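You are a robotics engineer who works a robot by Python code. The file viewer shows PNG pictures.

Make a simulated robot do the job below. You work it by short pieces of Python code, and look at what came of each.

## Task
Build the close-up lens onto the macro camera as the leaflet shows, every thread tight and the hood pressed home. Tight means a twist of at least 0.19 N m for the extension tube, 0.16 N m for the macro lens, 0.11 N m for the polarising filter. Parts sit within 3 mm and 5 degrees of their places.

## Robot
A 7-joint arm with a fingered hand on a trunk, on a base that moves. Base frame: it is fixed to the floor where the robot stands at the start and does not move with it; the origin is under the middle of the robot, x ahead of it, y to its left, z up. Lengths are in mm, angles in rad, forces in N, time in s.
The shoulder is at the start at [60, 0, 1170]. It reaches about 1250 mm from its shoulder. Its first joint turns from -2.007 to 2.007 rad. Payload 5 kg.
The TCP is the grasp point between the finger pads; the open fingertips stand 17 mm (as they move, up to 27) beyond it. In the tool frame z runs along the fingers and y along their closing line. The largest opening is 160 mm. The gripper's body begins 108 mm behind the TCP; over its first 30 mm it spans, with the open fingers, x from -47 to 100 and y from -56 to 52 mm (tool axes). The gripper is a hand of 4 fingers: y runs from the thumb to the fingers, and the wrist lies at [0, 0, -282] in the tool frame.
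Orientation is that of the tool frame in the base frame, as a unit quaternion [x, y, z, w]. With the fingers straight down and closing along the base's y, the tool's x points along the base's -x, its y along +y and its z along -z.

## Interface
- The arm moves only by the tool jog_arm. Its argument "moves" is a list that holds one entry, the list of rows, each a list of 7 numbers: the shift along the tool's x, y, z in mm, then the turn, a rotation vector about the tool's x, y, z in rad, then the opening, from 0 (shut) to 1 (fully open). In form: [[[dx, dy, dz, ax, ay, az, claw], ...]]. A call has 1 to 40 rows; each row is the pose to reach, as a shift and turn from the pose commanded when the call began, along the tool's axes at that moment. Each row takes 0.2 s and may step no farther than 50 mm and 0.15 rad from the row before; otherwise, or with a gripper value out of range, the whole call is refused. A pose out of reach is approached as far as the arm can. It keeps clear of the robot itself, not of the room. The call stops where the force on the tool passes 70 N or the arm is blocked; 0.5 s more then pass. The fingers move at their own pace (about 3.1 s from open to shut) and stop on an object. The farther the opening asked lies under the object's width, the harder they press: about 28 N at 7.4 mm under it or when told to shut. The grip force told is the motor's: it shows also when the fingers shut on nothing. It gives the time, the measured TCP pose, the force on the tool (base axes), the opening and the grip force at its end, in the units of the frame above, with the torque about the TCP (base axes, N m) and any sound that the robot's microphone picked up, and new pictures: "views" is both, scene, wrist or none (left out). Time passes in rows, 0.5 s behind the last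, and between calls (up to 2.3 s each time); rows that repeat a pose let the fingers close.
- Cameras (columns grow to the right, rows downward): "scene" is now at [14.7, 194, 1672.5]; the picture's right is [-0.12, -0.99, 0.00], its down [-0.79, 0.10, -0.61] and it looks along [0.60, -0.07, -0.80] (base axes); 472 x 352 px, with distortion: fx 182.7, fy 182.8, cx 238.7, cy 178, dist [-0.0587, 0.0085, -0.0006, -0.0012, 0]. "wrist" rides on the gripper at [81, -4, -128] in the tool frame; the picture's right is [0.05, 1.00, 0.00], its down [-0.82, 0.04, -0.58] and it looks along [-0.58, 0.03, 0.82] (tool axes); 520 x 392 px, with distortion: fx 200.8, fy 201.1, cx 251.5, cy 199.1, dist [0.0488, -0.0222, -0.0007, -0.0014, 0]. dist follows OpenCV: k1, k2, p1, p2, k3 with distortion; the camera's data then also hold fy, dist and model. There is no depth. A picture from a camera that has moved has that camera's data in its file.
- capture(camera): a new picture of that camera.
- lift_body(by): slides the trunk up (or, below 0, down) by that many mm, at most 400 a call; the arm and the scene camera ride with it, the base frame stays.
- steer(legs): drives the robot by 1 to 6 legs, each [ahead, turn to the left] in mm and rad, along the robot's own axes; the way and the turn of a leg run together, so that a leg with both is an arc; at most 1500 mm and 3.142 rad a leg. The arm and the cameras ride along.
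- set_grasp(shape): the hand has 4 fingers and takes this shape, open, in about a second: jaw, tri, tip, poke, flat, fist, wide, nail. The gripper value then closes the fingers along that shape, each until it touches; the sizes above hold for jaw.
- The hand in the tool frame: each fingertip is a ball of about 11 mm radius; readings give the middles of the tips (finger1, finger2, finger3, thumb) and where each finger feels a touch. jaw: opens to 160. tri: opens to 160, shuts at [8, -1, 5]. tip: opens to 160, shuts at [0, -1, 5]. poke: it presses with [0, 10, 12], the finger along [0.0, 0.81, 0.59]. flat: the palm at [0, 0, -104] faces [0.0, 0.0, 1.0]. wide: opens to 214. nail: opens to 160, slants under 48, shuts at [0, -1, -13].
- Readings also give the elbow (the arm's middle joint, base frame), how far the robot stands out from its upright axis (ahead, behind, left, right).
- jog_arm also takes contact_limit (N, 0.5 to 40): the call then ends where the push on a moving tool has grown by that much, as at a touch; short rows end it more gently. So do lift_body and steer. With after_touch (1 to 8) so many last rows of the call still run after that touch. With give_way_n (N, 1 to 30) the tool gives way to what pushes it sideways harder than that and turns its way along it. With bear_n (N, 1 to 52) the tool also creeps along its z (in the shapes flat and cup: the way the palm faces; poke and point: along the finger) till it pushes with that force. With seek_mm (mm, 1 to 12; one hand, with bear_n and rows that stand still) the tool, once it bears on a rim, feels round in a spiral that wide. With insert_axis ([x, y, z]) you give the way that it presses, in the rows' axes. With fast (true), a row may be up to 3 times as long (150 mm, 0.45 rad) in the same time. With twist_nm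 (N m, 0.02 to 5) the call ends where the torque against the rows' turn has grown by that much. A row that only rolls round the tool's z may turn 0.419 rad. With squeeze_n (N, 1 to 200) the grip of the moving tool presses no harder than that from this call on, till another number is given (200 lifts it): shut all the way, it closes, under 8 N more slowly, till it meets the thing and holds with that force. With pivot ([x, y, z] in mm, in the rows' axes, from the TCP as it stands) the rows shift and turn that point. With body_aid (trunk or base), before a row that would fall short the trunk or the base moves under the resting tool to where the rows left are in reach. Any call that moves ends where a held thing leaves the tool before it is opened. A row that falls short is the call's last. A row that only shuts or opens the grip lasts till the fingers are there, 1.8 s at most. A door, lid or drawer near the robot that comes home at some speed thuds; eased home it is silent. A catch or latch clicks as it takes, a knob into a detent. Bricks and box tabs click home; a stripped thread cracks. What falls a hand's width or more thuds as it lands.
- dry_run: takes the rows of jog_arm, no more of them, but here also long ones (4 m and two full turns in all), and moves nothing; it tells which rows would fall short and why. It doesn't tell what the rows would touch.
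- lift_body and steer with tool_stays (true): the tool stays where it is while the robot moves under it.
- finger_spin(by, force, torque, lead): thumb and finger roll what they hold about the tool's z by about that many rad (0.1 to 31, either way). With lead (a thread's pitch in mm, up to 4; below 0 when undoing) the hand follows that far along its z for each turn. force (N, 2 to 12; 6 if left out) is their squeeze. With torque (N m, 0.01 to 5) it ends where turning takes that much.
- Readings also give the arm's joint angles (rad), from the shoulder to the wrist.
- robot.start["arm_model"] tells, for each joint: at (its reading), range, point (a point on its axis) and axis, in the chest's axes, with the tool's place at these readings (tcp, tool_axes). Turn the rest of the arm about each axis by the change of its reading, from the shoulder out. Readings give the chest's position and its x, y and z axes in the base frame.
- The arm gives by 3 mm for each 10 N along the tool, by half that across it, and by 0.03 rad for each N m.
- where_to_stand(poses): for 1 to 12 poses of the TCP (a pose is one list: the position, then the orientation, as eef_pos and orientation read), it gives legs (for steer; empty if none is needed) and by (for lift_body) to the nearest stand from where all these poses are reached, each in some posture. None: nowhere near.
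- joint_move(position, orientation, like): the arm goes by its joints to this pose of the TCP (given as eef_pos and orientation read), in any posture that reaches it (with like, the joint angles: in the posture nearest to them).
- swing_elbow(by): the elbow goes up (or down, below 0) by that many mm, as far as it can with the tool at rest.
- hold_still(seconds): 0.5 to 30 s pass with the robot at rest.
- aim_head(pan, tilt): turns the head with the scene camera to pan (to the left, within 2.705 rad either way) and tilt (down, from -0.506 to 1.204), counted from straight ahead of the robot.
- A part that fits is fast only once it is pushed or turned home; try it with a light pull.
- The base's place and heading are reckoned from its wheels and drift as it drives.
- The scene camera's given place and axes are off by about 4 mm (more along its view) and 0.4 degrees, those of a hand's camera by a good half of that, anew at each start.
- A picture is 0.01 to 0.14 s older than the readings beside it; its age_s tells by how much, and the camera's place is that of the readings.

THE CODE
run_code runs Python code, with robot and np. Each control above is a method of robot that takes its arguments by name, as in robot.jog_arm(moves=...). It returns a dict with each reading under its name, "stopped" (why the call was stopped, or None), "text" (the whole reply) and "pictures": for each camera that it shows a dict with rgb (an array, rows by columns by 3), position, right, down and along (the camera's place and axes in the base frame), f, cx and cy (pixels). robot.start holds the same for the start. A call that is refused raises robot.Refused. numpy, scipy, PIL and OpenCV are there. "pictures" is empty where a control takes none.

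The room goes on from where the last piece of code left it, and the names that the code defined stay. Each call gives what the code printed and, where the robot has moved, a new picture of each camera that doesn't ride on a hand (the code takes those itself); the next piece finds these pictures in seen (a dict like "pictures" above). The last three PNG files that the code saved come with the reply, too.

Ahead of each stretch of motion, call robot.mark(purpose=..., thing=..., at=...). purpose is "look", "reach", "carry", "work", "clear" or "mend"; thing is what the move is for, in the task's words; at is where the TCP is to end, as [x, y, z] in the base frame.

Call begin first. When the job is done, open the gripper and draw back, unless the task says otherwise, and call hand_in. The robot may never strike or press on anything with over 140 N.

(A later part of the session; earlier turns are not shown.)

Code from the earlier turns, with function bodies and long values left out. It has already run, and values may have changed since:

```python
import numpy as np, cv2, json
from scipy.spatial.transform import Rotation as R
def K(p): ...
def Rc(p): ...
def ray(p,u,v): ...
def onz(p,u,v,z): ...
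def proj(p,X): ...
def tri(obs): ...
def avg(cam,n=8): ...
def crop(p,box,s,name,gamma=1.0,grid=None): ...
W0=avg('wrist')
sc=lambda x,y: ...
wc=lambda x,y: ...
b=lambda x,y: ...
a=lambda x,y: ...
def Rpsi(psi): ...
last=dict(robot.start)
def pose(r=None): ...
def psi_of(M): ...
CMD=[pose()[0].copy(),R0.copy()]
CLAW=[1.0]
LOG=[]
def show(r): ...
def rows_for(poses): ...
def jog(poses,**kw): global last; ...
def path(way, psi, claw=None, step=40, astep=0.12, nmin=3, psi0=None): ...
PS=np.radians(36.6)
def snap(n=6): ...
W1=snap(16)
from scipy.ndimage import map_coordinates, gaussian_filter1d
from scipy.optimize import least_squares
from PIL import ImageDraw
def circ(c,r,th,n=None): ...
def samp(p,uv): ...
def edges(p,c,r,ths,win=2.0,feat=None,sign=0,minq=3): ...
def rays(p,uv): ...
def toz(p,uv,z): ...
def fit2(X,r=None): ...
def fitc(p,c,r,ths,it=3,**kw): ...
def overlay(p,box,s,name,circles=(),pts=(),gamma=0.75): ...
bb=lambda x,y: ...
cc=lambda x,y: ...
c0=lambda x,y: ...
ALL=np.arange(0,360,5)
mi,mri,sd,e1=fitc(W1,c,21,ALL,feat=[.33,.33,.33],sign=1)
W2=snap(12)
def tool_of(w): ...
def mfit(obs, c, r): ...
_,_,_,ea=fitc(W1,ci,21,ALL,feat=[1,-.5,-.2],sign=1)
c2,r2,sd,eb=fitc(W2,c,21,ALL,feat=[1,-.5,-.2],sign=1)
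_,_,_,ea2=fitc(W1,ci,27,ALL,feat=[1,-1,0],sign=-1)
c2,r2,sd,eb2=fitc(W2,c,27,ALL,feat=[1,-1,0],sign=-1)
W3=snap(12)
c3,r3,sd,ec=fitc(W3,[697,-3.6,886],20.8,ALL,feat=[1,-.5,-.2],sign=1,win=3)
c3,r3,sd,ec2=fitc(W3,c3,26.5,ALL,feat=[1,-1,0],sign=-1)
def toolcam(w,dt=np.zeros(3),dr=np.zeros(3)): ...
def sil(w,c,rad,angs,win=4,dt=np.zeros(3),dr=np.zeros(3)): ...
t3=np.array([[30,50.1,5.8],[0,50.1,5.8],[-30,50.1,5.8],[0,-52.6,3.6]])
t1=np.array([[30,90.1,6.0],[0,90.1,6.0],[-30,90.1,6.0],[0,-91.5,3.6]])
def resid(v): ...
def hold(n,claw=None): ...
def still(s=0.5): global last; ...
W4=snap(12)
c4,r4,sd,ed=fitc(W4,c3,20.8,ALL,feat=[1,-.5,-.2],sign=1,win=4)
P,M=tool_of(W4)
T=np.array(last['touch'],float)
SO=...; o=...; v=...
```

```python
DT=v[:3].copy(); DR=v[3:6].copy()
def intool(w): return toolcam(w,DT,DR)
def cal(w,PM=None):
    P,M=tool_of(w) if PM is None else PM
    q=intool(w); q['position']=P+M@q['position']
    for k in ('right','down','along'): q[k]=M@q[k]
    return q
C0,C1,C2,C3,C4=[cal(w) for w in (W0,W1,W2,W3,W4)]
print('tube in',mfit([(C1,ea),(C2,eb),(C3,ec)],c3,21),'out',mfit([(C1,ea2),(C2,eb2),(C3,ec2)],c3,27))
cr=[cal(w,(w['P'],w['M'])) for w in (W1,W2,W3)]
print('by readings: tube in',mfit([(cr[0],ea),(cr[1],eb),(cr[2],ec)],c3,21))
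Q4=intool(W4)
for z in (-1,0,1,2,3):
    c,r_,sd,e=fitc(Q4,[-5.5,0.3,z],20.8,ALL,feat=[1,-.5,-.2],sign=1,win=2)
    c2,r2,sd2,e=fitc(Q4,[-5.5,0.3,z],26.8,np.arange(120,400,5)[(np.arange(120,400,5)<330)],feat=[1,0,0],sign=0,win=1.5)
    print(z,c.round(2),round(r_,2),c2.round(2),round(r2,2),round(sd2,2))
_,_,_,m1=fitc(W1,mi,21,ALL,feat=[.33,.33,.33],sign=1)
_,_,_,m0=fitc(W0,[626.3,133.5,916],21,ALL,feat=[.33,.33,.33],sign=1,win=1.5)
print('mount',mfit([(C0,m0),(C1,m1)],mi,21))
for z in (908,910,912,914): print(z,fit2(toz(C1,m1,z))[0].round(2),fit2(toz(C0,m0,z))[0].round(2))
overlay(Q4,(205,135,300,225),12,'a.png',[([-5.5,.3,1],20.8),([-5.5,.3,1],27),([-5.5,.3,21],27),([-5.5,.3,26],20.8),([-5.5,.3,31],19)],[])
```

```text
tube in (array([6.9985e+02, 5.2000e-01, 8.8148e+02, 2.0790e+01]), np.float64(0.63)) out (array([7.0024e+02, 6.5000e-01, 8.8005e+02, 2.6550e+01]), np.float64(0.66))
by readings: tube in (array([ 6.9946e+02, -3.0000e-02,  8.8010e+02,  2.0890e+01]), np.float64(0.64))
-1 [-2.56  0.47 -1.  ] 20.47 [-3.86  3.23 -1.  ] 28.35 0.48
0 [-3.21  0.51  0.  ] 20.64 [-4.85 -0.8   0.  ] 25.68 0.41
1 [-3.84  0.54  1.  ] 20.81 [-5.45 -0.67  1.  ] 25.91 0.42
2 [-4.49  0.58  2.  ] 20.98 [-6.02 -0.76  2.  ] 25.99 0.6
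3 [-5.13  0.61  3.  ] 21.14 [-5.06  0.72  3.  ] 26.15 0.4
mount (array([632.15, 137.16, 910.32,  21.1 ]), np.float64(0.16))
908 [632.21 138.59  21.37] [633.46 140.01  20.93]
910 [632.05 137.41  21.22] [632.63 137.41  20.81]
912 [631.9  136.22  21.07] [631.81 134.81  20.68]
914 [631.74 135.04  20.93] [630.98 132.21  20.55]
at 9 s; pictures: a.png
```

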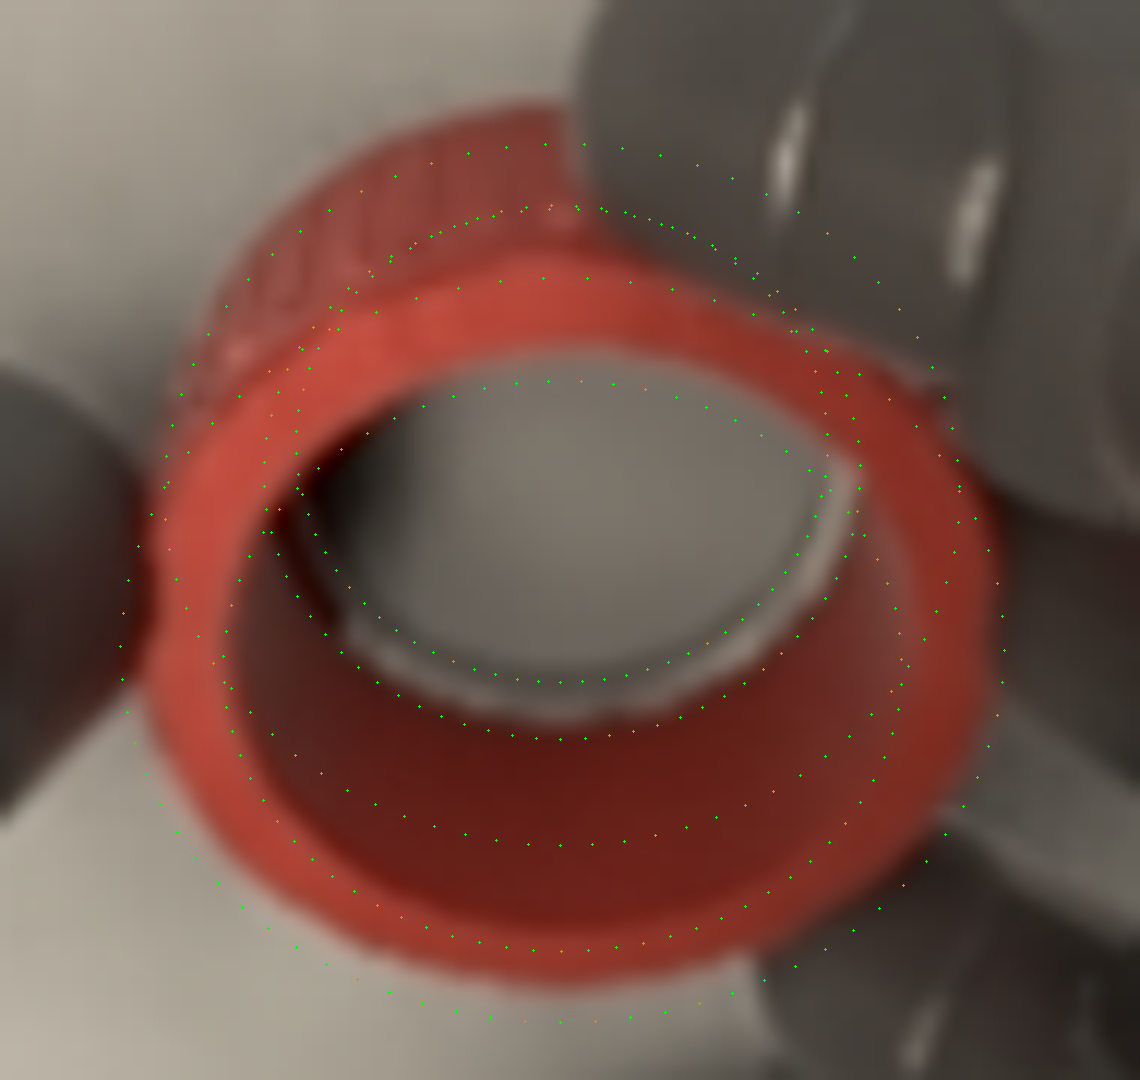

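```python
MT=np.array([632.1,137.1,910.3]); off=np.array([-4.6,0.5,0])
P1=np.radians(110)
H=np.array([MT[0],MT[1],972])-Rpsi(P1)@off
pl=path([(CMD[0][0],CMD[0][1],985),(H[0],H[1],990),H],P1,step=30)
# keep the heading until the tube is off the table
n=len(pl); k=3
pl=[(P,Rpsi(PS+(P1-PS)*(lambda t:3*t*t-2*t**3)(max(0,(i+1-k)/(n-k)))),c) for i,(P,M,c) in enumerate(pl)]
print(n,robot.dry_run(moves=[rows_for(pl)])['text'])
robot.mark(purpose='carry',thing='extension tube',at=[float(H[0]),float(H[1]),942])
r=jog(pl)
W5=snap(12); print(H,tool_of(W5)[0],tool_of(W5)[1][:,2])
C5=cal(W5)
overlay(C5,(170,70,340,230),7,'a.png',[(MT,21.1),(MT,27.8)],[])
```

```text
17 every row is in reach
fingertips at the last pose, as now bent (base frame): [[635.0, 101.0, 967.0], [600.0, 120.0, 966.0], [600.0, 152.0, 965.0], [668.0, 145.0, 968.0]]
t 11.8 stop: stopped in row 10: the held thing left the tool; the commanded pose is now the measured one | pos [679.5, 31.9, 983.4] psi 62.0 zax [ 0.0021 -0.0034 -1.    ] F [0.6, -0.9, -0.2] M [0.02, -0.03, 0.02] w 17.8 g 0.1
  tips [[30.3, 6.6, 5.7], [0.4, 24.7, 6.5], [-30.4, 14.9, 5.7], [-0.2, -23.6, 3.9]] q [0.447, 0.604, 0.648, 1.908, -0.506, 0.794, -2.171]
   {"joints allow a turn about the tool's z of": [6.283, -1.222], 'heard': 'thud', 'stopped in row 10': 'the held thing left the tool; the commanded pose is now the measured one'}
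[634.14313897 132.94842402 972.        ] [681.28545031  33.57512845 984.29391526] [ 0.003431   -0.00442725 -0.99998431]
at 13 s; pictures: scene, a.png
```

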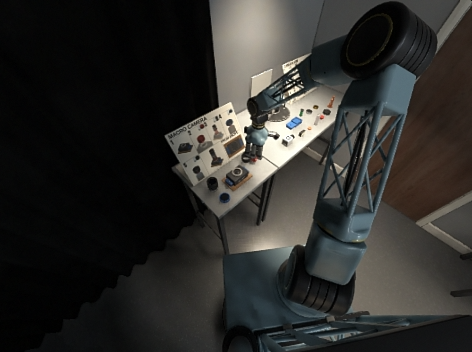

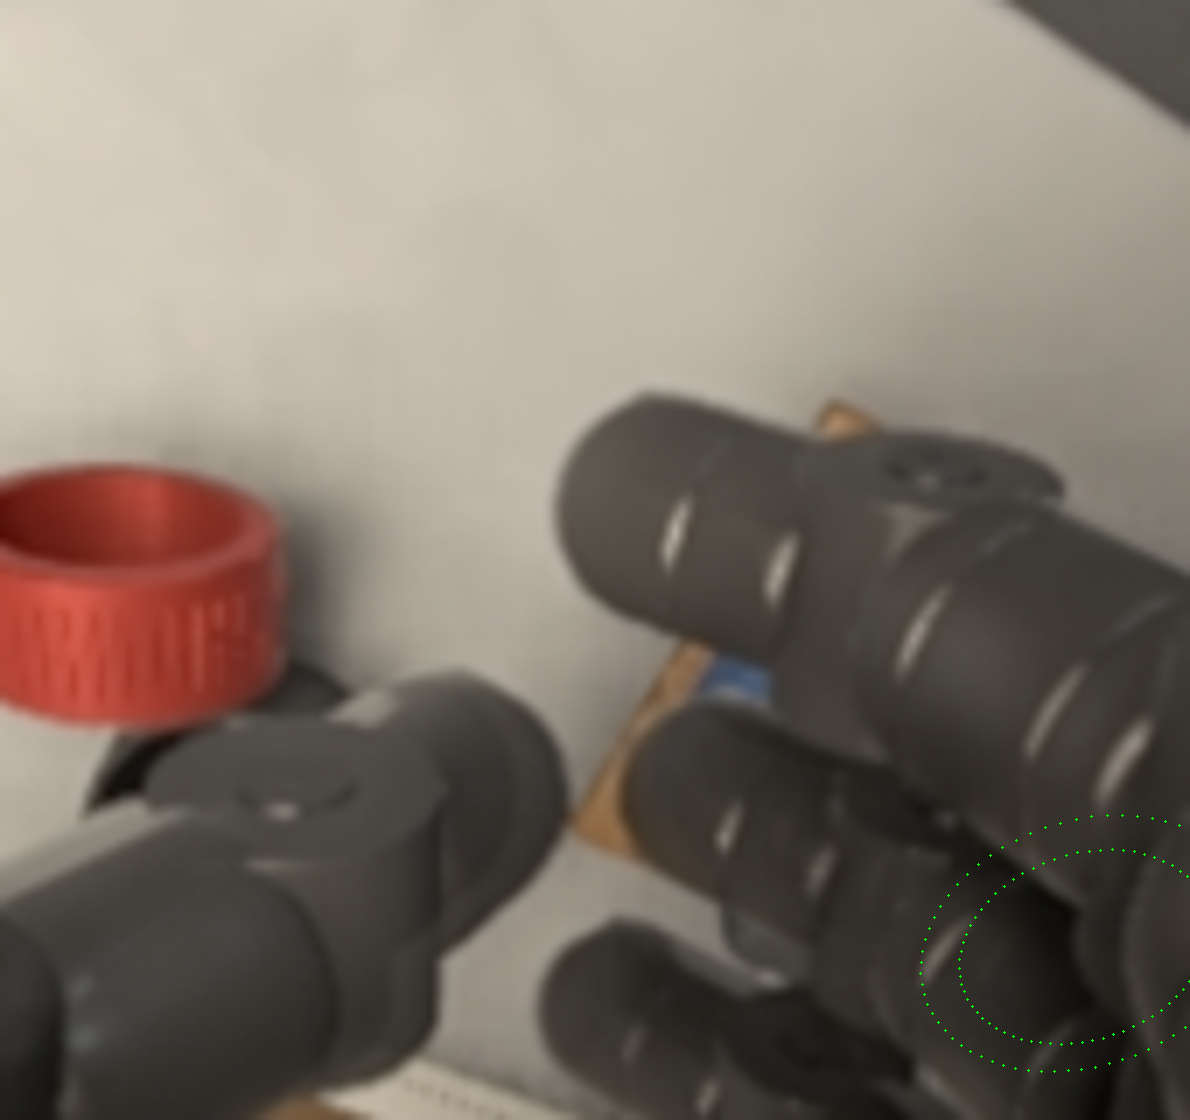

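```python
r=still(1.0)
W5=snap(16); C5=cal(W5); S1=avg('scene',16)
crop(W5,(0,0,520,392),3,'a.png',0.8)
crop(S1,(225,135,285,195),18,'b.png',0.7)
crop(W5,(140,115,240,215),11,'c.png',0.7)
```

```text
t 13.6 stop: None | pos [679.8, 32.1, 983.9] psi 62.0 zax [ 0.0031 -0.0051 -1.    ] F [0.0, -0.4, -0.1] M [0.0, 0.0, 0.01] w 0.0 g 15.7
  tips [[30.2, -1.1, 3.8], [0.9, 11.8, 6.4], [-30.4, 0.1, 3.2], [-0.8, -6.1, 3.0]] q [0.445, 0.604, 0.646, 1.908, -0.508, 0.792, -2.169]
   {'mean force': [-0.06, 0.12, -0.04]}
at 36 s; pictures: scene, a.png, b.png, c.png
```

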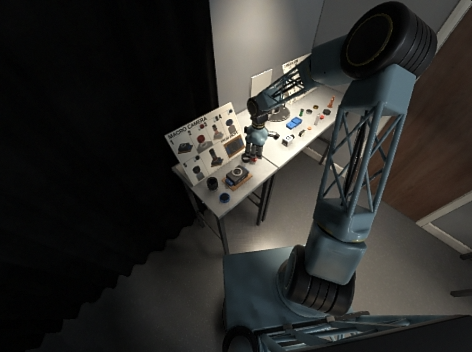

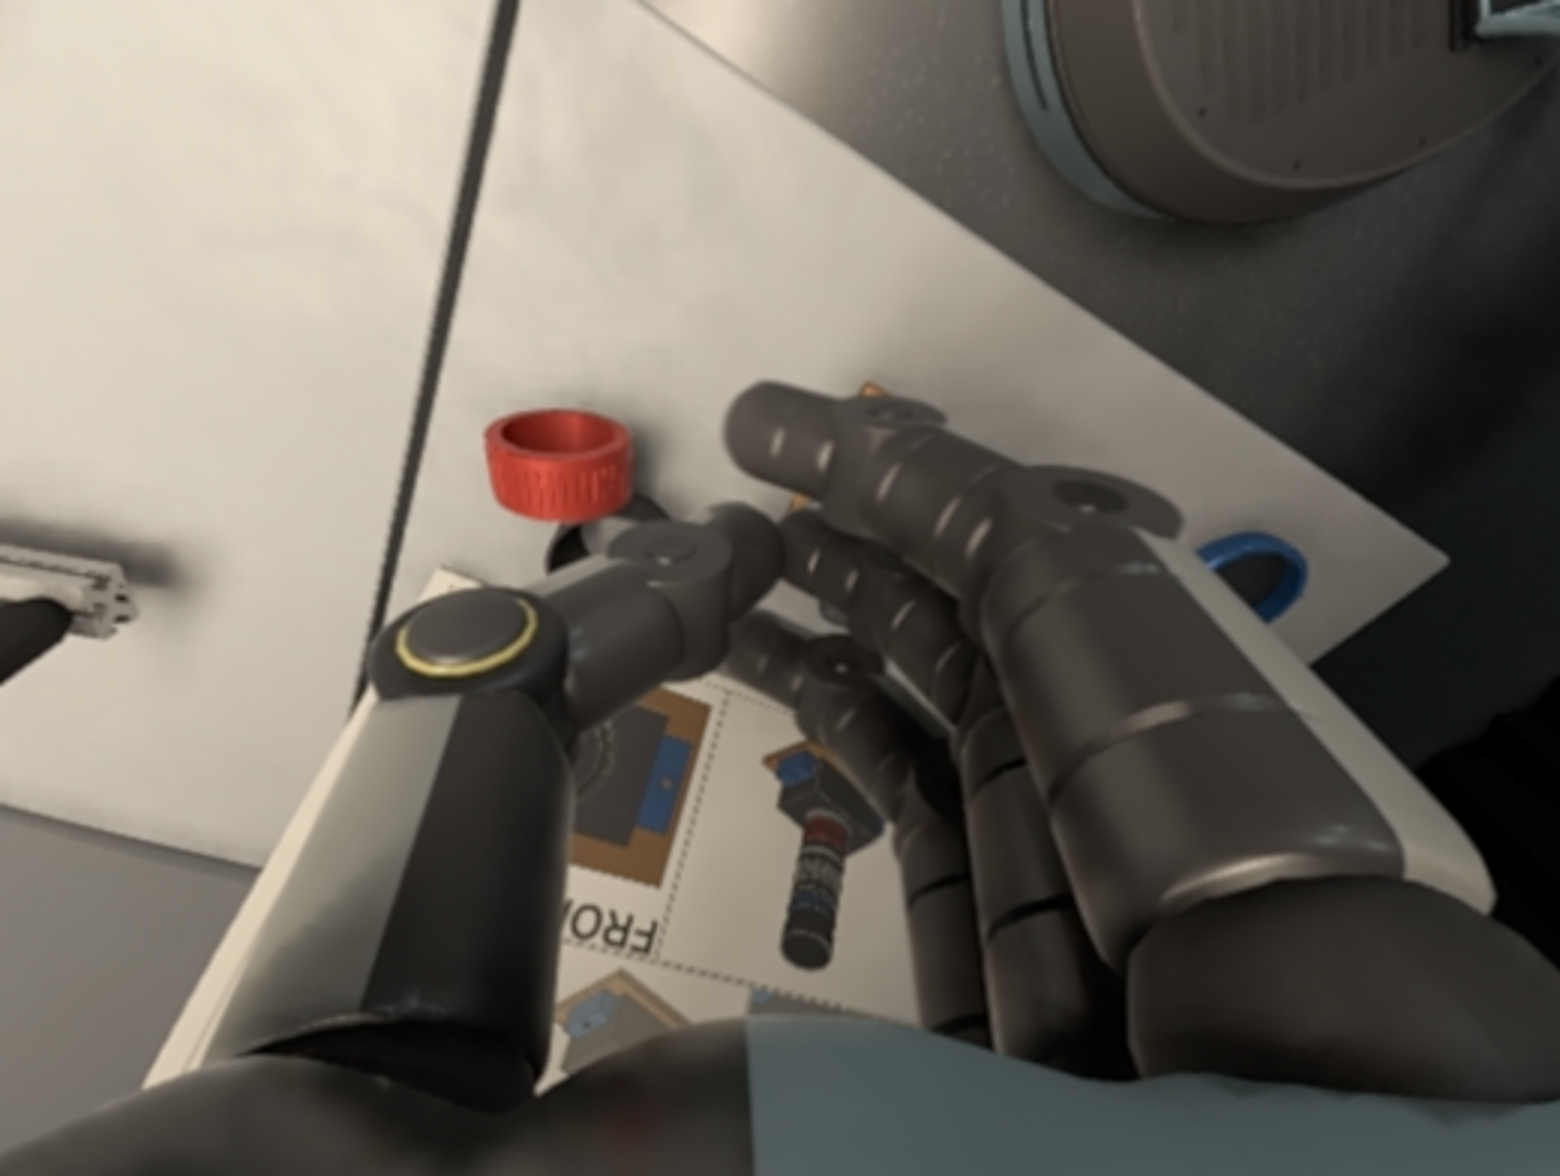

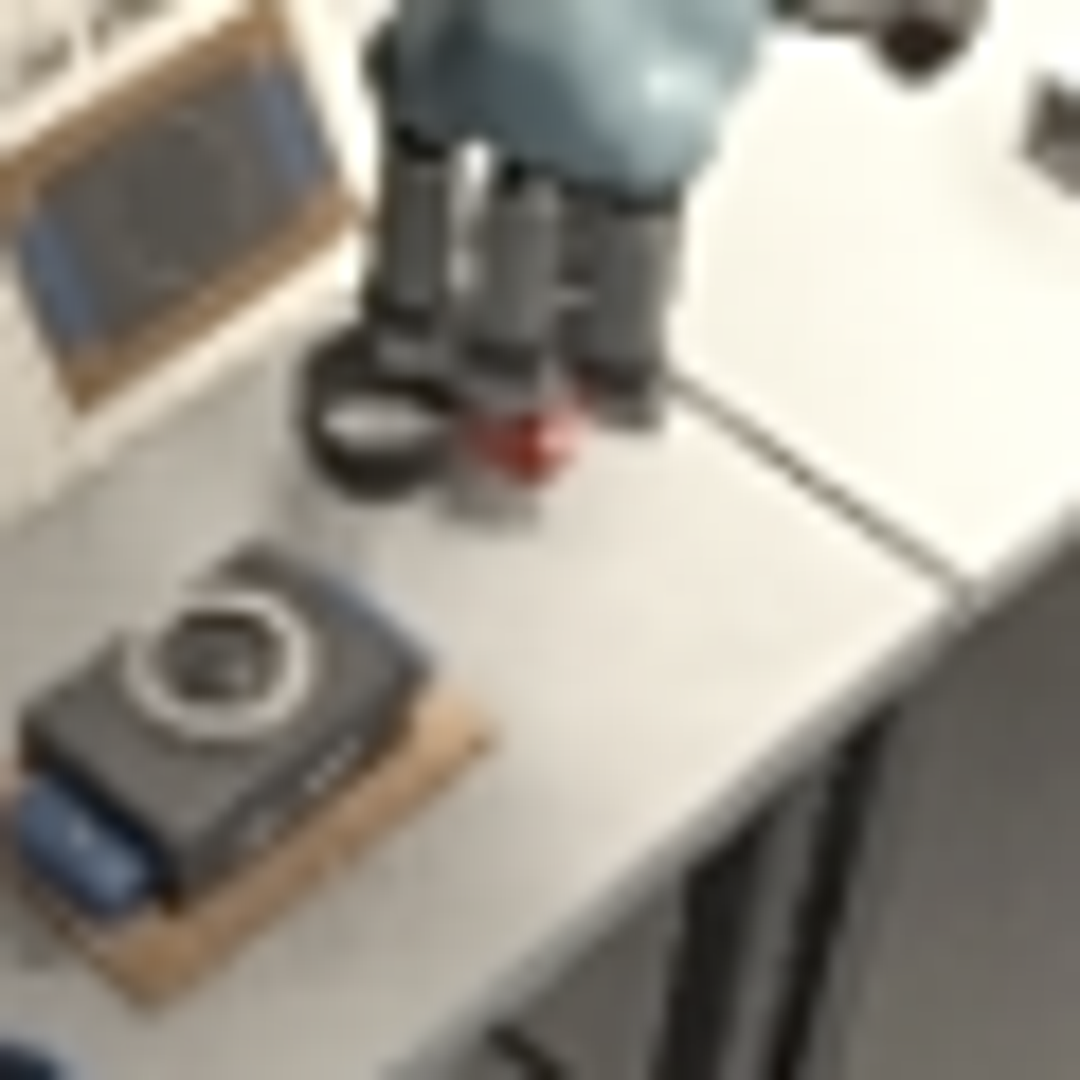

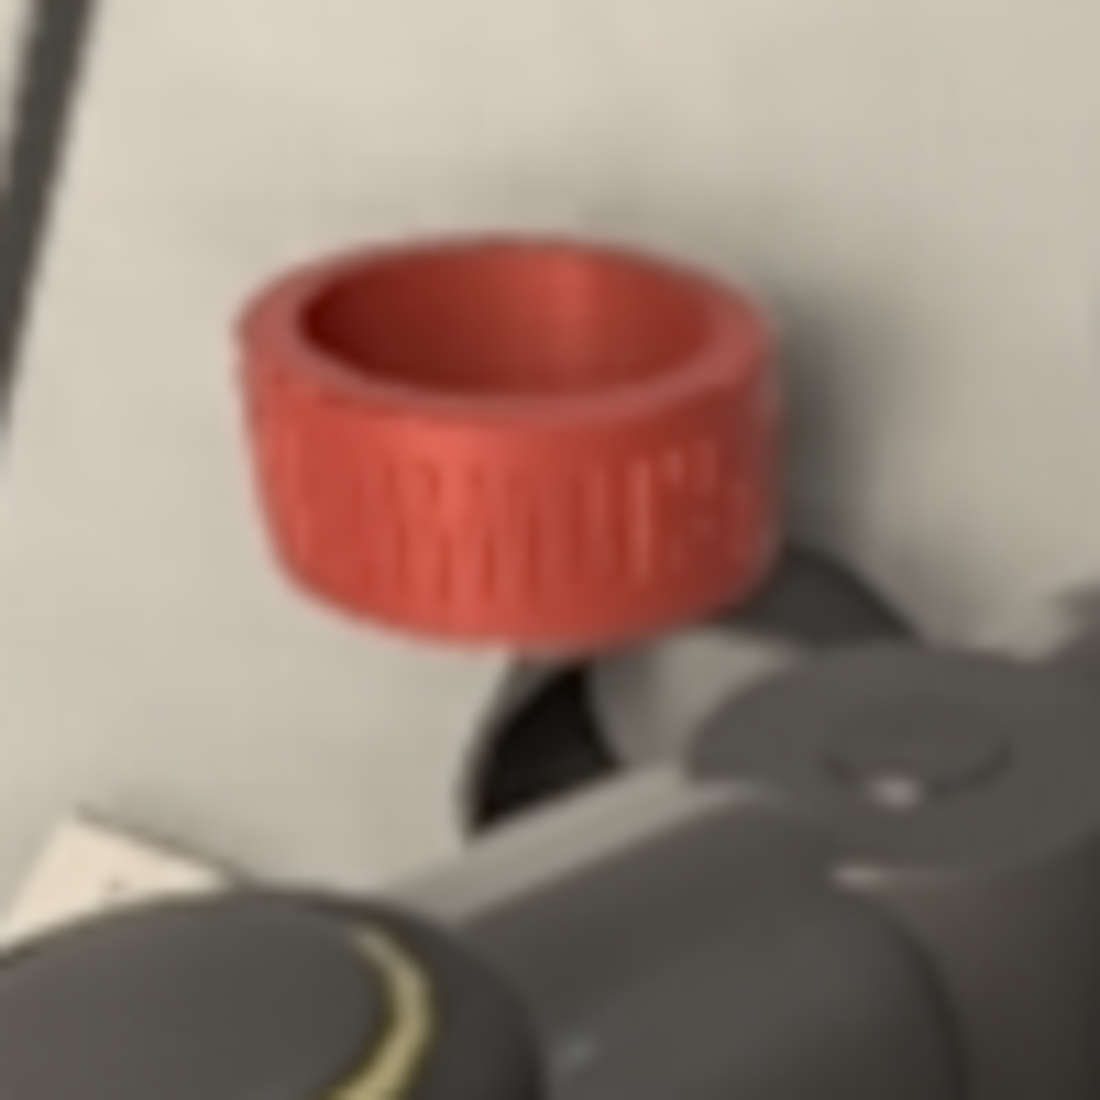

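```python
robot.mark(purpose='mend',thing='extension tube',at=[735,10,876])
r=robot.set_grasp(shape='tip'); last=r; show(r); CLAW[0]=1.0
W6=snap(16); C6=cal(W6)
crop(W6,(0,0,520,392),3,'a.png',0.8)
crop(W6,(140,115,240,215),11,'c.png',0.7)
```

```text
t 37.2 stop: None | pos [679.8, 32.1, 984.0] psi 62.0 zax [ 0.0031 -0.0051 -1.    ] F [-0.3, -0.3, -0.6] M [-0.01, -0.01, -0.01] w 160.1 g 0.0
  tips [[29.8, 116.6, -8.3], [-0.4, 87.8, 8.8], [-30.0, 117.9, -7.6], [-0.2, -85.7, 7.0]] q [0.445, 0.604, 0.646, 1.908, -0.506, 0.792, -2.169]
at 37 s; pictures: scene, a.png, c.png
```

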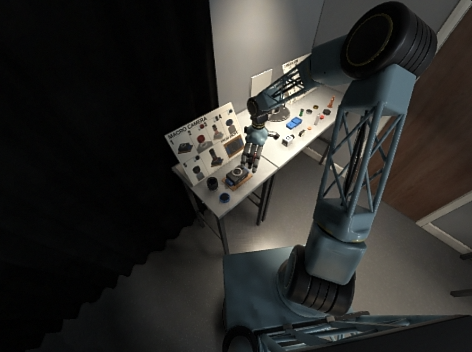

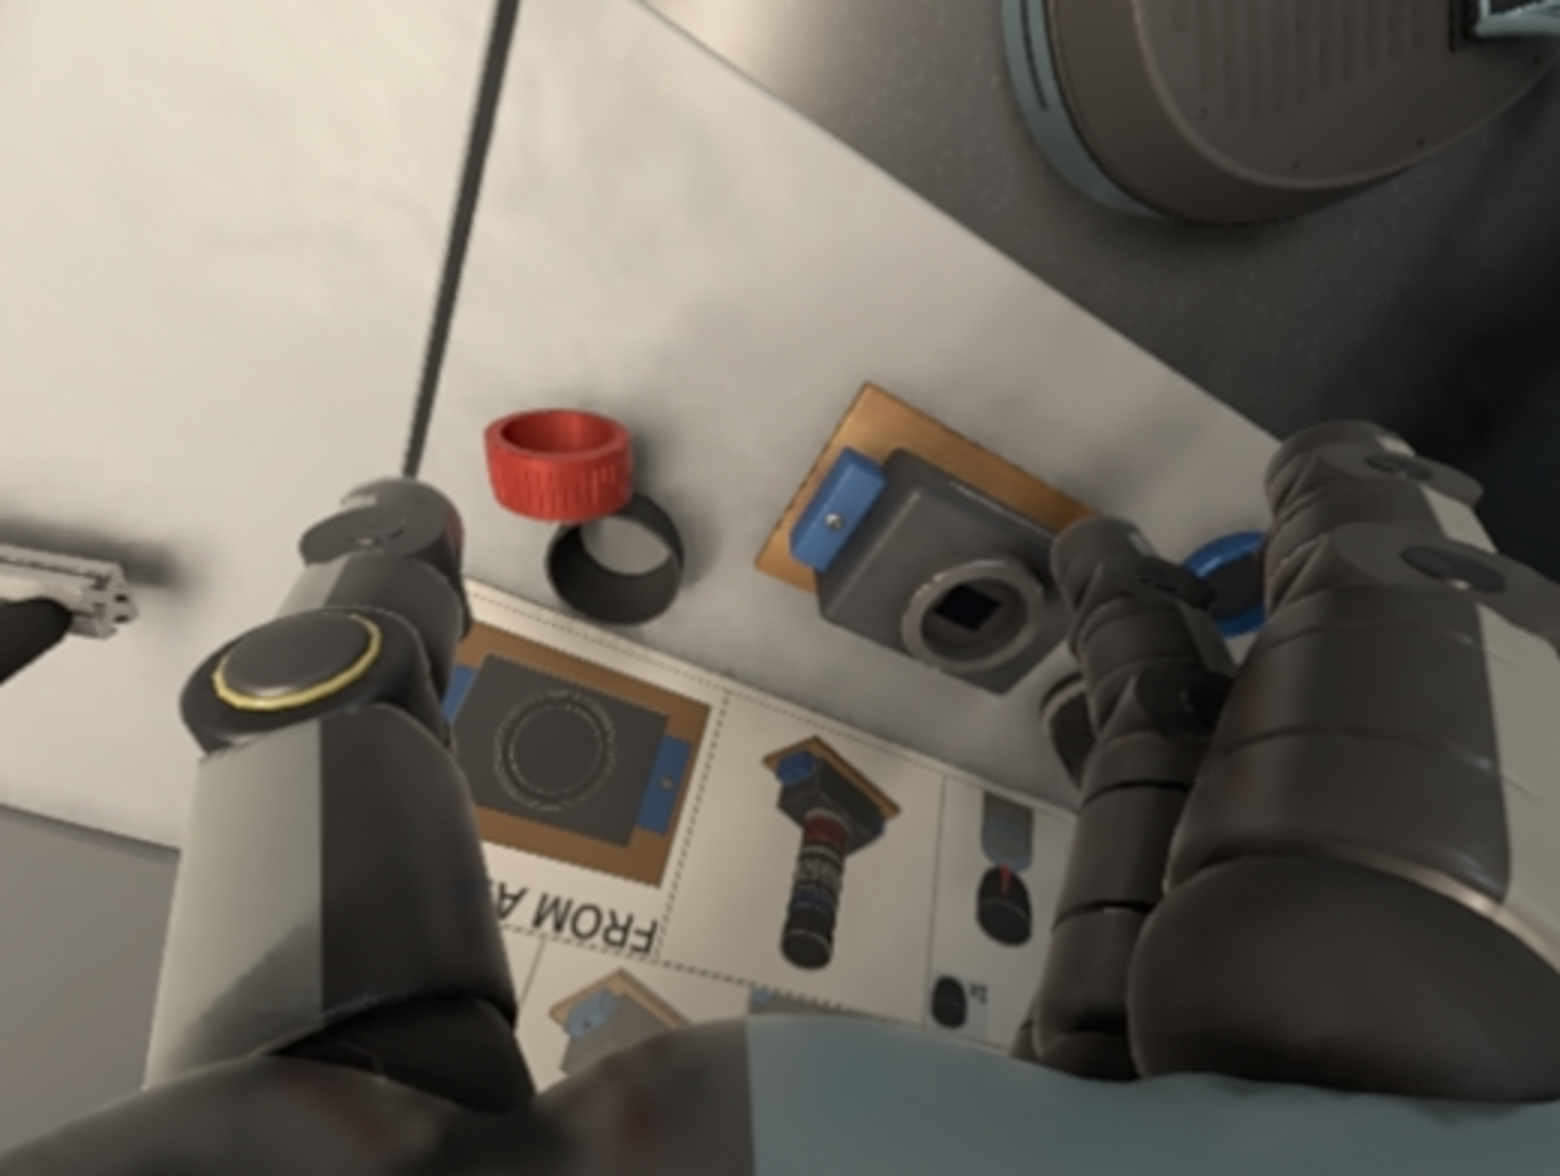

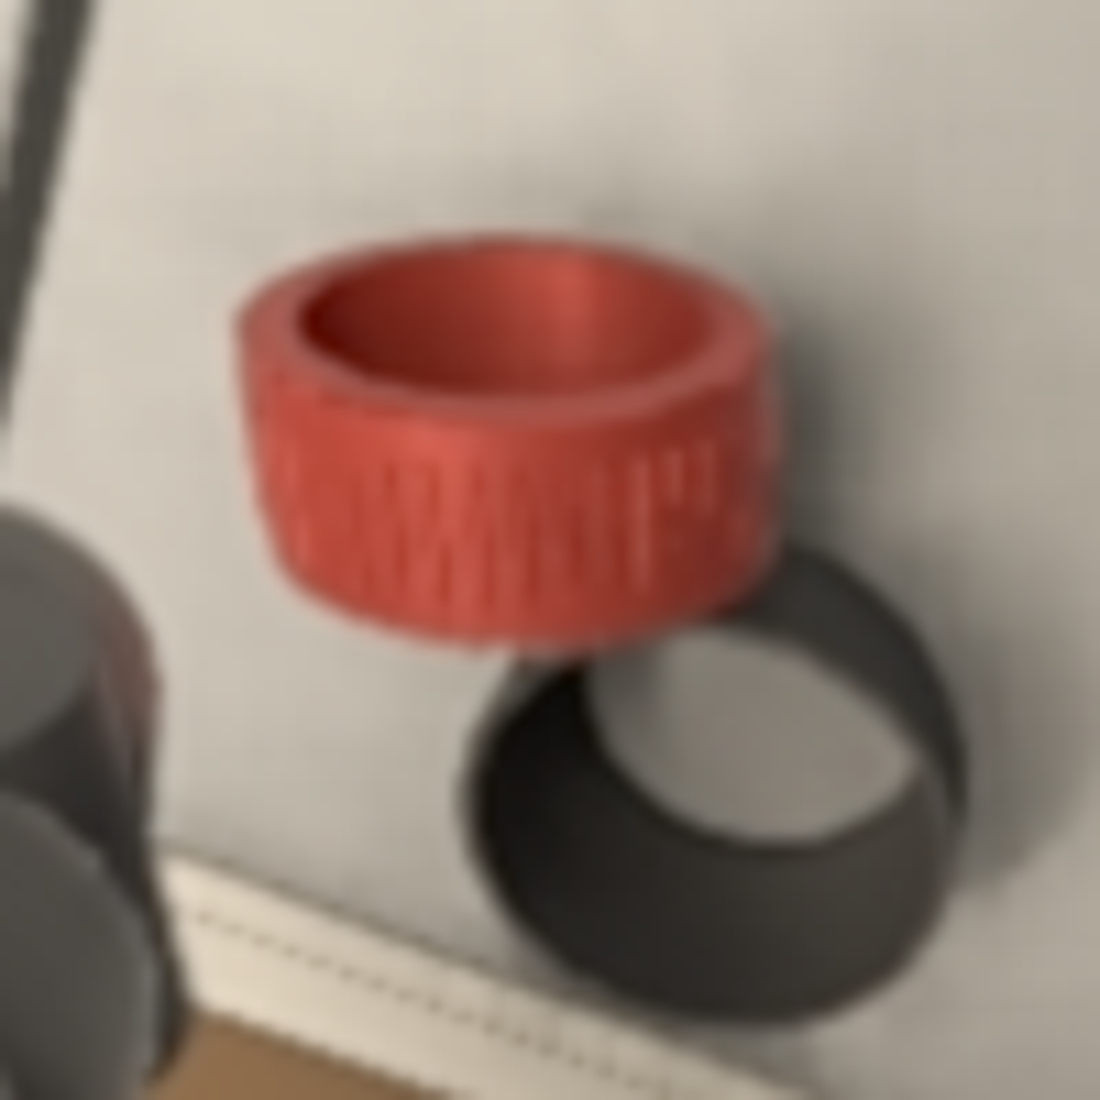

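```python
def basis(a):
    a=np.array(a,float)/np.linalg.norm(a); h=np.array([1.,0,0]) if abs(a[2])>0.7 else np.array([0,0,1.])
    e1=h-a*(h@a); e1/=np.linalg.norm(e1); return a,e1,np.cross(a,e1)
def gcirc(c,r,a,th):
    a,e1,e2=basis(a); th=np.asarray(th)[:,None]; return np.array(c)+r*(np.cos(th)*e1+np.sin(th)*e2)
def gedges(p,c,r,a,ths,win=2.0,feat=None,sign=0,minq=3):
    ths=np.radians(ths); u0=proj(p,gcirc(c,r,a,ths)); u1=proj(p,gcirc(c,r,a,ths+.01)); u2=proj(p,gcirc(c,r+.5,a,ths))
    ss=np.arange(-win-1,win+1.01,0.1); allp=[]; out=[]
    for a_,b_,c_ in zip(u0,u1,u2):
        t=(b_-a_)/np.linalg.norm(b_-a_); n=np.array([t[1],-t[0]]); n*=np.sign(n@(c_-a_)); allp.append(a_+ss[:,None]*n)
    V=samp(p,np.concatenate(allp)).reshape(len(allp),len(ss),3)
    for pts,v in zip(allp,V):
        if feat is None: g=np.linalg.norm(gaussian_filter1d(v,3,axis=0,order=1),axis=1)*10
        else:
            g=gaussian_filter1d(v@np.array(feat,float),3,order=1)*10; g=np.abs(g) if sign==0 else g*sign
        m=np.abs(ss)<=win; i=np.argmax(np.where(m,g,-1e9))
        if g[i]>minq and m[i-1] and m[i+1]: out.append(pts[i])
    return np.array(out)
TH=np.linspace(0,2*np.pi,241)
def pdist(p,c,r,a,e):
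    U=proj(p,gcirc(c,r,a,TH)); A=U[:-1];B=U[1:]-A
    D=e[:,None]-A[None]; t=np.clip((D*B).sum(-1)/(B*B).sum(-1),0,1); E=D-t[...,None]*B
    d=np.linalg.norm(E,axis=-1); j=d.argmin(1); i=np.arange(len(e))
    return d[i,j]*np.sign(B[j,0]*D[i,j,1]-B[j,1]*D[i,j,0])
def gover(p,box,s,name,circles=(),pts=(),gamma=0.7):
    im=crop(p,box,s,name,gamma); d=ImageDraw.Draw(im)
    f=lambda uv:[((u+.5-box[0])*s,(v+.5-box[1])*s) for u,v in uv]
    for c,r,a in circles:
        for x,y in f(proj(p,gcirc(c,r,a,np.linspace(0,2*np.pi,72)))): d.ellipse((x-1,y-1,x+1,y+1),fill=(0,255,0))
    for e in pts:
        for x,y in f(e): d.ellipse((x-1.5,y-1.5,x+1.5,y+1.5),fill=(255,255,0))
    im.save(name)
px=lambda L:np.array([(140+x/11-.5,115+y/11-.5) for x,y in L])
ein=px([(297,318),(330,283),(420,260),(520,253),(620,268),(700,300),(718,335),(670,378),(560,397),(450,394),(350,368)])
eout=px([(236,328),(290,272),(400,241),(520,232),(640,247),(740,288),(776,335),(730,385),(640,418),(540,428),(420,421),(300,390)])
ebot=px([(300,592),(380,630),(480,648),(600,645),(700,620),(765,575)])
def mdl(v):
    a=np.array([np.cos(v[3]),np.sin(v[3]),v[5]]); a/=np.linalg.norm(a); return v[:3],a,v[4]
def f(v):
    c,a,L=mdl(v); return np.r_[pdist(C6,c,21,a,ein),pdist(C6,c,26,a,eout),pdist(C6,c+L*a,26,a,ebot),v[5]/0.01]
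o=least_squares(f,[*onz(C6,*px([(507,328)])[0],876),1.1,25,0]); print(o.x.round(3),np.degrees(o.x[3]),np.std(o.fun))
TC,TA,TL=mdl(o.x)
# hood
hc=onz(C6,*px([(708,835)])[0],893)
_,_,_,m6=fitc(C6,MT,21,ALL,feat=[.33,.33,.33],sign=1,win=2.5)
print('mount',mfit([(C0,m0),(C1,m1),(C6,m6)],MT,21),fit2(toz(C6,m6,910.3)))
print('hood',hc, tri([(C6,*px([(708,835)])[0]),(C3,130+668/5-.5,110+795/5-.5),(C2,215+415/9-.5,115+1045/9-.5)]))
print('gonio end',onz(C6,135/3,600/3,880),onz(C6,125/3,570/3,870))
print('board',onz(C6,868/3-.5,382/3-.5,856),onz(C6,755/3-.5,567/3-.5,856),tri([(C6,868/3-.5,382/3-.5),(C2,980/3-.5,395/3-.5),(C1,*cc(78,187))]))
print('tablecorner',tri([(C6,1450/3-.5,560/3-.5),(C1,1461/3-.5,234/3-.5)]) )
gover(C6,(140,115,240,215),11,'a.png',[(TC,21,TA),(TC,26,TA),(TC+TL*TA,26,TA),(hc,29,[0,0,1]),(hc-[0,0,43],27,[0,0,1])])
```

```text
[ 7.51032e+02  7.02700e+00  8.82801e+02  1.02500e+00  2.40610e+01
 -1.00000e-03] 58.71445212003877 0.28555710579761856
mount (array([632.46, 138.  , 910.43,  21.14]), np.float64(0.47)) (array([632.80285461, 139.1484254 ,  21.26118123]), np.float64(0.15795834391963273))
hood [762.40511746  63.94501736 893.        ] (array([769.89286209,  72.04233332, 876.42742495]), [array([ 1. , -0.1]), array([-1.5, -0.2]), array([0.3, 0.6])])
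gonio end [971.28879852  -7.44762482 880.        ] [973.63834468 -19.21329438 870.        ]
board [637.83941161  47.57661357 856.        ] [717.05669824 107.7193478  856.        ] (array([637.31398437,  48.81558036, 849.57632867]), [array([-0. , -0.7]), array([ 0.2, -0. ]), array([0.1, 0.5])])
tablecorner (array([409.2804562 , 251.68551272, 850.15946676]), [array([ 0.4, -0.7]), array([-0.1,  0.8])])
at 37 s; pictures: a.png
```

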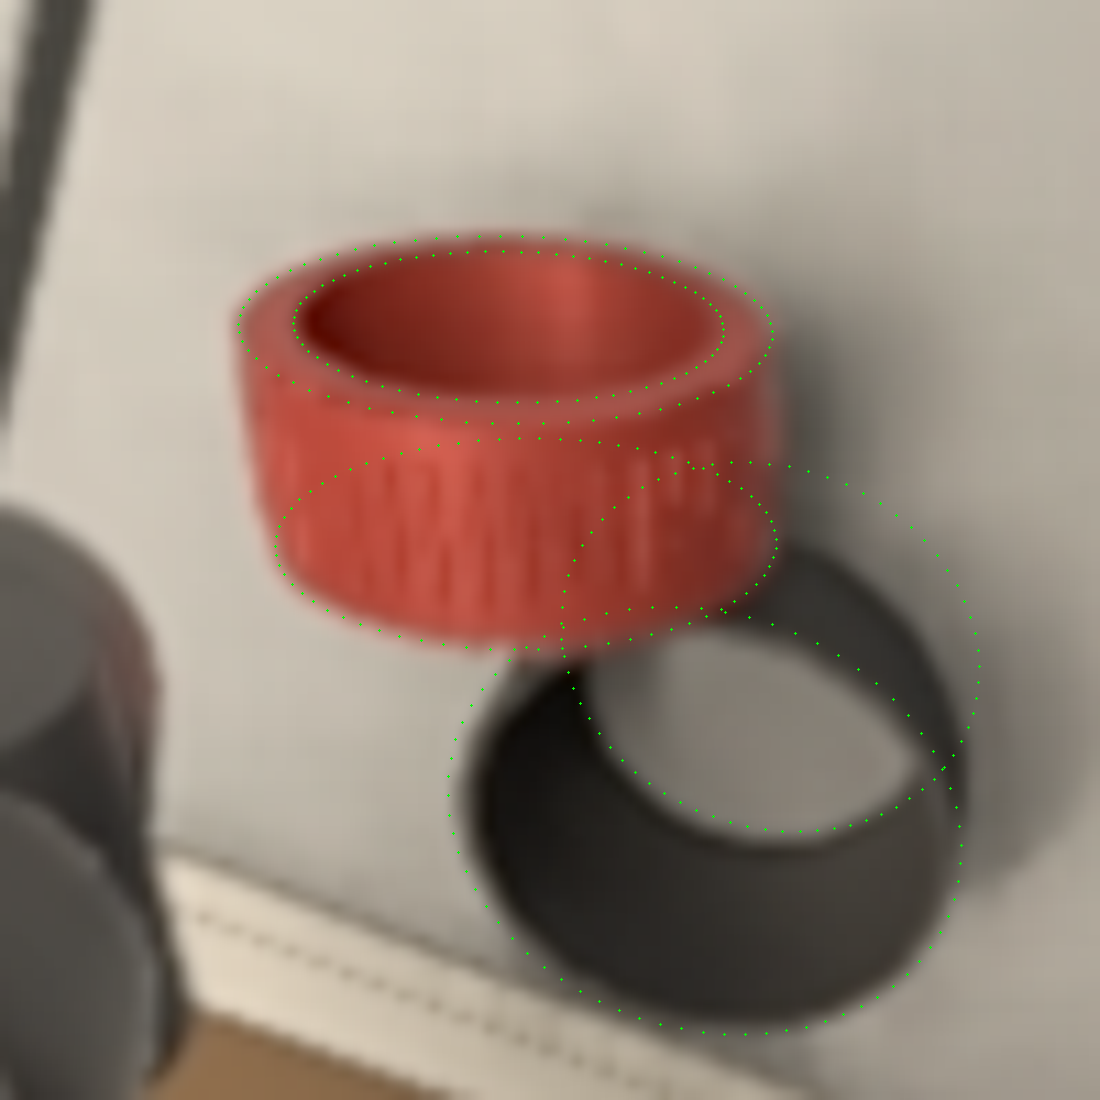

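```python
def f(v):
    a=np.array([np.cos(v[2]),np.sin(v[2]),0]); c=np.array([v[0],v[1],877.])
    return np.r_[pdist(C6,c,v[4],a,ein),pdist(C6,c,v[5],a,eout),pdist(C6,c+v[3]*a,v[5],a,ebot)]
o=least_squares(f,[751,7,1.02,25,21,26]); print(o.x.round(3),np.degrees(o.x[2]),np.std(o.fun))
TC=np.array([o.x[0],o.x[1],877]); TPS=o.x[2]; TA=np.array([np.cos(TPS),np.sin(TPS),0]); TL=o.x[3]
UP=np.array([0,0,1.])
# hood: outer silhouettes of the top (far half) and of the foot (near half)
h3t=np.array([(130+x/5-.5,110+y/5-.5) for x,y in [(519,800),(540,842),(600,876),(670,886),(740,874),(795,842),(816,795)]])
h3b=np.array([(130+x/5-.5,110+y/5-.5) for x,y in [(560,640),(610,601),(665,591),(720,602),(770,640)]])
h2t=np.array([(215+x/9-.5,115+y/9-.5) for x,y in [(201,1050),(235,1115),(320,1172),(420,1190),(520,1168),(600,1110),(632,1030)]])
h2b=np.array([(215+x/9-.5,115+y/9-.5) for x,y in [(260,840),(330,778),(410,760),(490,778),(565,840)]])
h1t=np.array([bb(x,y) for x,y in [(285,985),(310,1065),(390,1132),(485,1152),(580,1122),(650,1050),(674,960)]])
h1b=np.array([bb(x,y) for x,y in [(340,830),(400,770),(480,750),(560,772),(625,830)]])
def f(v):
    out=[]
    for p,t,b_ in ((C1,h1t,h1b),(C2,h2t,h2b),(C3,h3t,h3b)):
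        out+= [pdist(p,[v[0],v[1],v[2]],v[3],UP,t),pdist(p,[v[0],v[1],850],v[4],UP,b_)]
    return np.concatenate(out)
o=least_squares(f,[765,68,885,28,27]); HD=o.x.copy(); print('hood before',HD.round(2),np.std(o.fun))
h6t=px([(462,800),(490,890),(580,975),(720,1024),(850,1000),(935,920)]); h6b=px([(800,545),(870,590),(930,665),(965,760)])
o=least_squares(lambda v:np.r_[pdist(C6,[v[0],v[1],HD[2]],HD[3],UP,h6t),pdist(C6,[v[0],v[1],850],HD[4],UP,h6b)],HD[:2]); print('hood now',o.x,np.std(o.fun))
HC=np.array([*o.x,HD[2]])
LEFT=np.cross(UP,TA); print('hood rel. tube face: along',(HC-TC)@TA,'left',(HC-TC)@LEFT)
gover(C6,(140,115,240,215),11,'a.png',[(TC,21.5,TA),(TC,26.7,TA),(TC+TL*TA,26.7,TA),(HC,HD[3],UP),([HC[0],HC[1],850],HD[4],UP)])
```

```text
[753.666   8.084   1.023  24.397  20.984  27.071] 58.62608103594324 0.1736099300318746
hood before [763.38  66.94 883.86  28.88  24.28] 0.6971076877604059
hood now [767.14031311  69.08907793] 0.8906728302163969
hood rel. tube face: along 59.10030900525435 left 20.256152915812695
at 37 s; pictures: a.png
```

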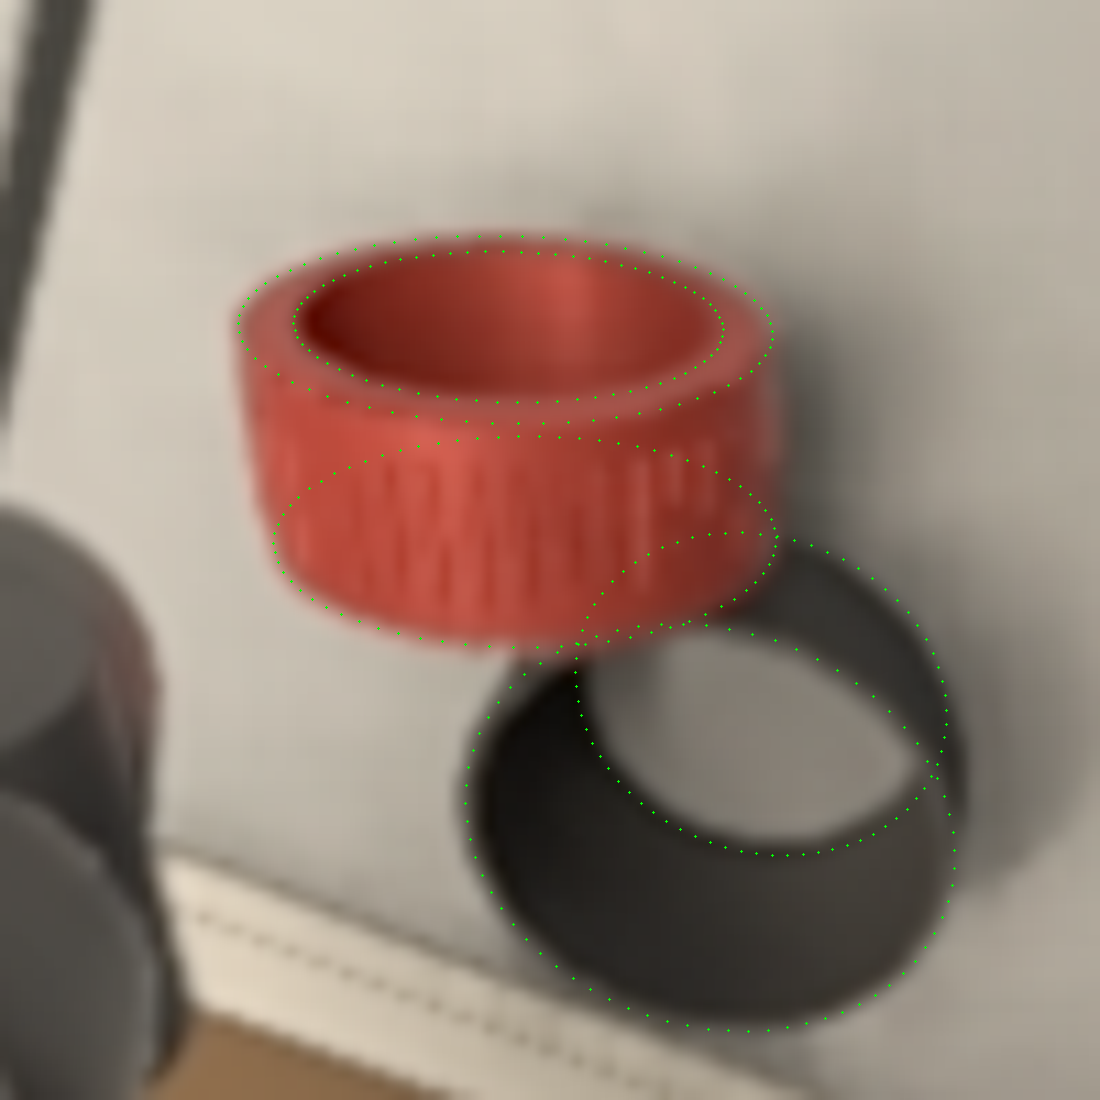

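```python
print('white box',onz(C1,100/3,395/3,895),onz(C1,238/3,415/3,850),onz(C1,200/3,330/3,850))
print('body corners',[onz(C6,x/3-.5,y/3-.5,903).round(0) for x,y in [(930,492),(820,612),(1003,693)]],onz(C1,*cc(775,362),903),onz(C1,*cc(648,690),903))
print('table edge',onz(C6,640/3,2/3,850),onz(C6,1450/3,560/3,850),onz(C1,519/3,184/3,850))
print('leaf base',onz(C6,470/3,578/3,853),onz(C6,1060/3,808/3,853))
NRM=np.array([np.cos(PS),np.sin(PS),0]); LAT=np.array([-np.sin(PS),np.cos(PS),0])
LEAF0=onz(C6,470/3,578/3,853); EDGE0=onz(C6,1450/3,560/3,850)
def hand_pts(w):
    S=[]
    def cap(a,b,r,n=5):
        for t in np.linspace(0,1,n): S.append([*(np.array(a)*(1-t)+np.array(b)*t),r])
    for x in (-30,30): cap((x,45,-104),(x,88,-62),15); cap((x,88,-62),(x,110,-25),13); cap((x,110,-25),(x,117.5,-8),10.5)
    y=w/2+10; cap((0,45,-104),(0,80,-50),15); cap((0,80,-50),(0,min(y+22,92),-10),14); cap((0,min(y+22,92),-10),(0,y,7),10)
    y=-w/2-12; cap((0,-45,-104),(0,-86,-55),20); cap((0,-86,-55),(0,max(y-20,-90),-12),16); cap((0,max(y-20,-90),-12),(0,y,6),12.2)
    for x in (-47,25,100):
        for y in (-56,0,52):
            for z in (-108,-138,-167): S.append([x,y,z,0])
    cap((0,0,-167),(0,0,-300),58)
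    return np.array(S)
def dcyl(X,c,r,z0,z1):
    a=np.hypot(X[:,0]-c[0],X[:,1]-c[1])-r; b_=np.maximum(X[:,2]-z1,z0-X[:,2])
    return np.hypot(np.maximum(a,0),np.maximum(b_,0))+np.minimum(np.maximum(a,b_),0)
def dbox(X,c,h):
    q=np.abs(np.c_[(X-c)@NRM,(X-c)@LAT,X[:,2]-c[2]])-h
    return np.linalg.norm(np.maximum(q,0),axis=1)+np.minimum(q.max(1),0)
OBS={'table':lambda X:dbox(X,np.array([*(EDGE0+250*NRM-700*LAT)[:2],835]),np.array([250,700,15])),
 'body':lambda X:dbox(X,np.array([MT[0],MT[1],877]),np.array([38,56,27])),
 'clamps':lambda X:dbox(X,np.array([MT[0],MT[1],865]),np.array([28,72,15])),
 'board':lambda X:dbox(X,np.array([MT[0],MT[1],850]),np.array([52,76,5])),
 'hood':lambda X:dcyl(X,HC,29,850,886),'lens':lambda X:dcyl(X,[586,268],30,850,925),'filter':lambda X:dcyl(X,[514,214],30,850,872),
 'leaflet':lambda X:dbox(np.array([0,0,0])+(lambda Y:np.outer(Y@(-NRM*0.82+UP*0.57),NRM)+np.outer(Y@LAT,LAT)+np.outer(Y@(NRM*0.57+UP*0.82),UP))(X-LEAF0),213*LAT+150*UP-5*NRM,np.array([5,216,155])),
 'gonio':lambda X:dcyl(X,[985,-30],45,850,930),'box':lambda X:dcyl(X,[840,-255],45,850,900)}
def clear(pl,skip=()):
    best={}
    for i,(P,M,c) in enumerate(pl):
        S=hand_pts(160*c); X=P+S[:,:3]@M.T
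        for k,f_ in OBS.items():
            if k in skip: continue
            d=(f_(X)-S[:,3]).min()
            if k not in best or d<best[k][0]: best[k]=(round(float(d),1),i)
    return best
def ease(t,a=0.22):
    t=min(max(t,0),1); v=1/(1-a)
    return v*t*t/(2*a) if t<a else (1-v*(1-t)**2/(2*a) if t>1-a else v*(t-a/2))
def chk(pl):
    P=np.array([CMD[0]]+[p[0] for p in pl]); Ms=[CMD[1]]+[p[1] for p in pl]
    print('rows',len(pl),'max step',np.linalg.norm(np.diff(P,axis=0),axis=1).max().round(1),'max turn',max(R.from_matrix(a.T@b_).magnitude() for a,b_ in zip(Ms,Ms[1:])).round(3))
TH45=np.radians(45)
Mg=R.from_rotvec(-TH45*LEFT).as_matrix()@Rpsi(TPS-np.pi); print(Mg.round(3))
PIN=TC+11*TA+[0,0,0.5]; Gp=PIN-Mg@np.array([0,0,6.5]); Pre=Gp-55*Mg[:,2]
p0=psi_of(CMD[1]); n=32; pl=[]
for i in range(1,n+1):
    t=i/n; e=ease(t)
    M=R.from_rotvec(-TH45*e*LEFT).as_matrix()@Rpsi(p0+e*(TPS-np.pi-p0))
    P=CMD[0]+(Pre-CMD[0])*np.array([e,e,ease((t-0.35)/0.65,0.4)])
    pl.append((P,M,1-0.45*ease((t-0.2)/0.6)))
chk(pl); print(clear(pl)); print('grasp',clear([(Gp-s*Mg[:,2],Mg,0.55) for s in (55,30,10,0)]))
print(robot.dry_run(moves=[rows_for(pl)])['text'])
```

```text
white box [ 881.16920321 -219.80387614  895.        ] [ 885.02337612 -185.94380893  850.        ] [ 849.02561571 -212.85652388  850.        ]
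body corners [array([632.,  79., 903.]), array([689., 113., 903.]), array([630., 192., 903.])] [574.81543604 154.23629378 903.        ] [628.59207329 193.61595717 903.        ]
table edge [663.6108689 -85.2789283 850.       ] [408.74188998 254.22845981 850.        ] [ 683.96351375 -114.21025828  850.        ]
leaf base [849.57877176  55.8844381  853.        ] [613.46663623 371.21640972 853.        ]
[[ 0.368  0.854  0.368]
 [ 0.604 -0.521  0.604]
 [ 0.707  0.    -0.707]]
Traceback (most recent call last):
  File "code22", line 57, in <module>
    chk(pl); print(clear(pl)); print('grasp',clear([(Gp-s*Mg[:,2],Mg,0.55) for s in (55,30,10,0)]))
    ~~~^^^^
  File "code22", line 47, in chk
    print('rows',len(pl),'max step',np.linalg.norm(np.diff(P,axis=0),axis=1).max().round(1),'max turn',max(R.from_matrix(a.T@b_).magnitude() for a,b_ in zip(Ms,Ms[1:])).round(3))
                                                                                                       ^^^^^^^^^^^^^^^^^^^^^^^^^^^^^^^^^^^^^^^^^^^^^^^^^^^^^^^^^^^^^^^^^^^^^^^
AttributeError: 'float' object has no attribute 'round'
at 37 s; pictures: none, as the robot has not moved
```

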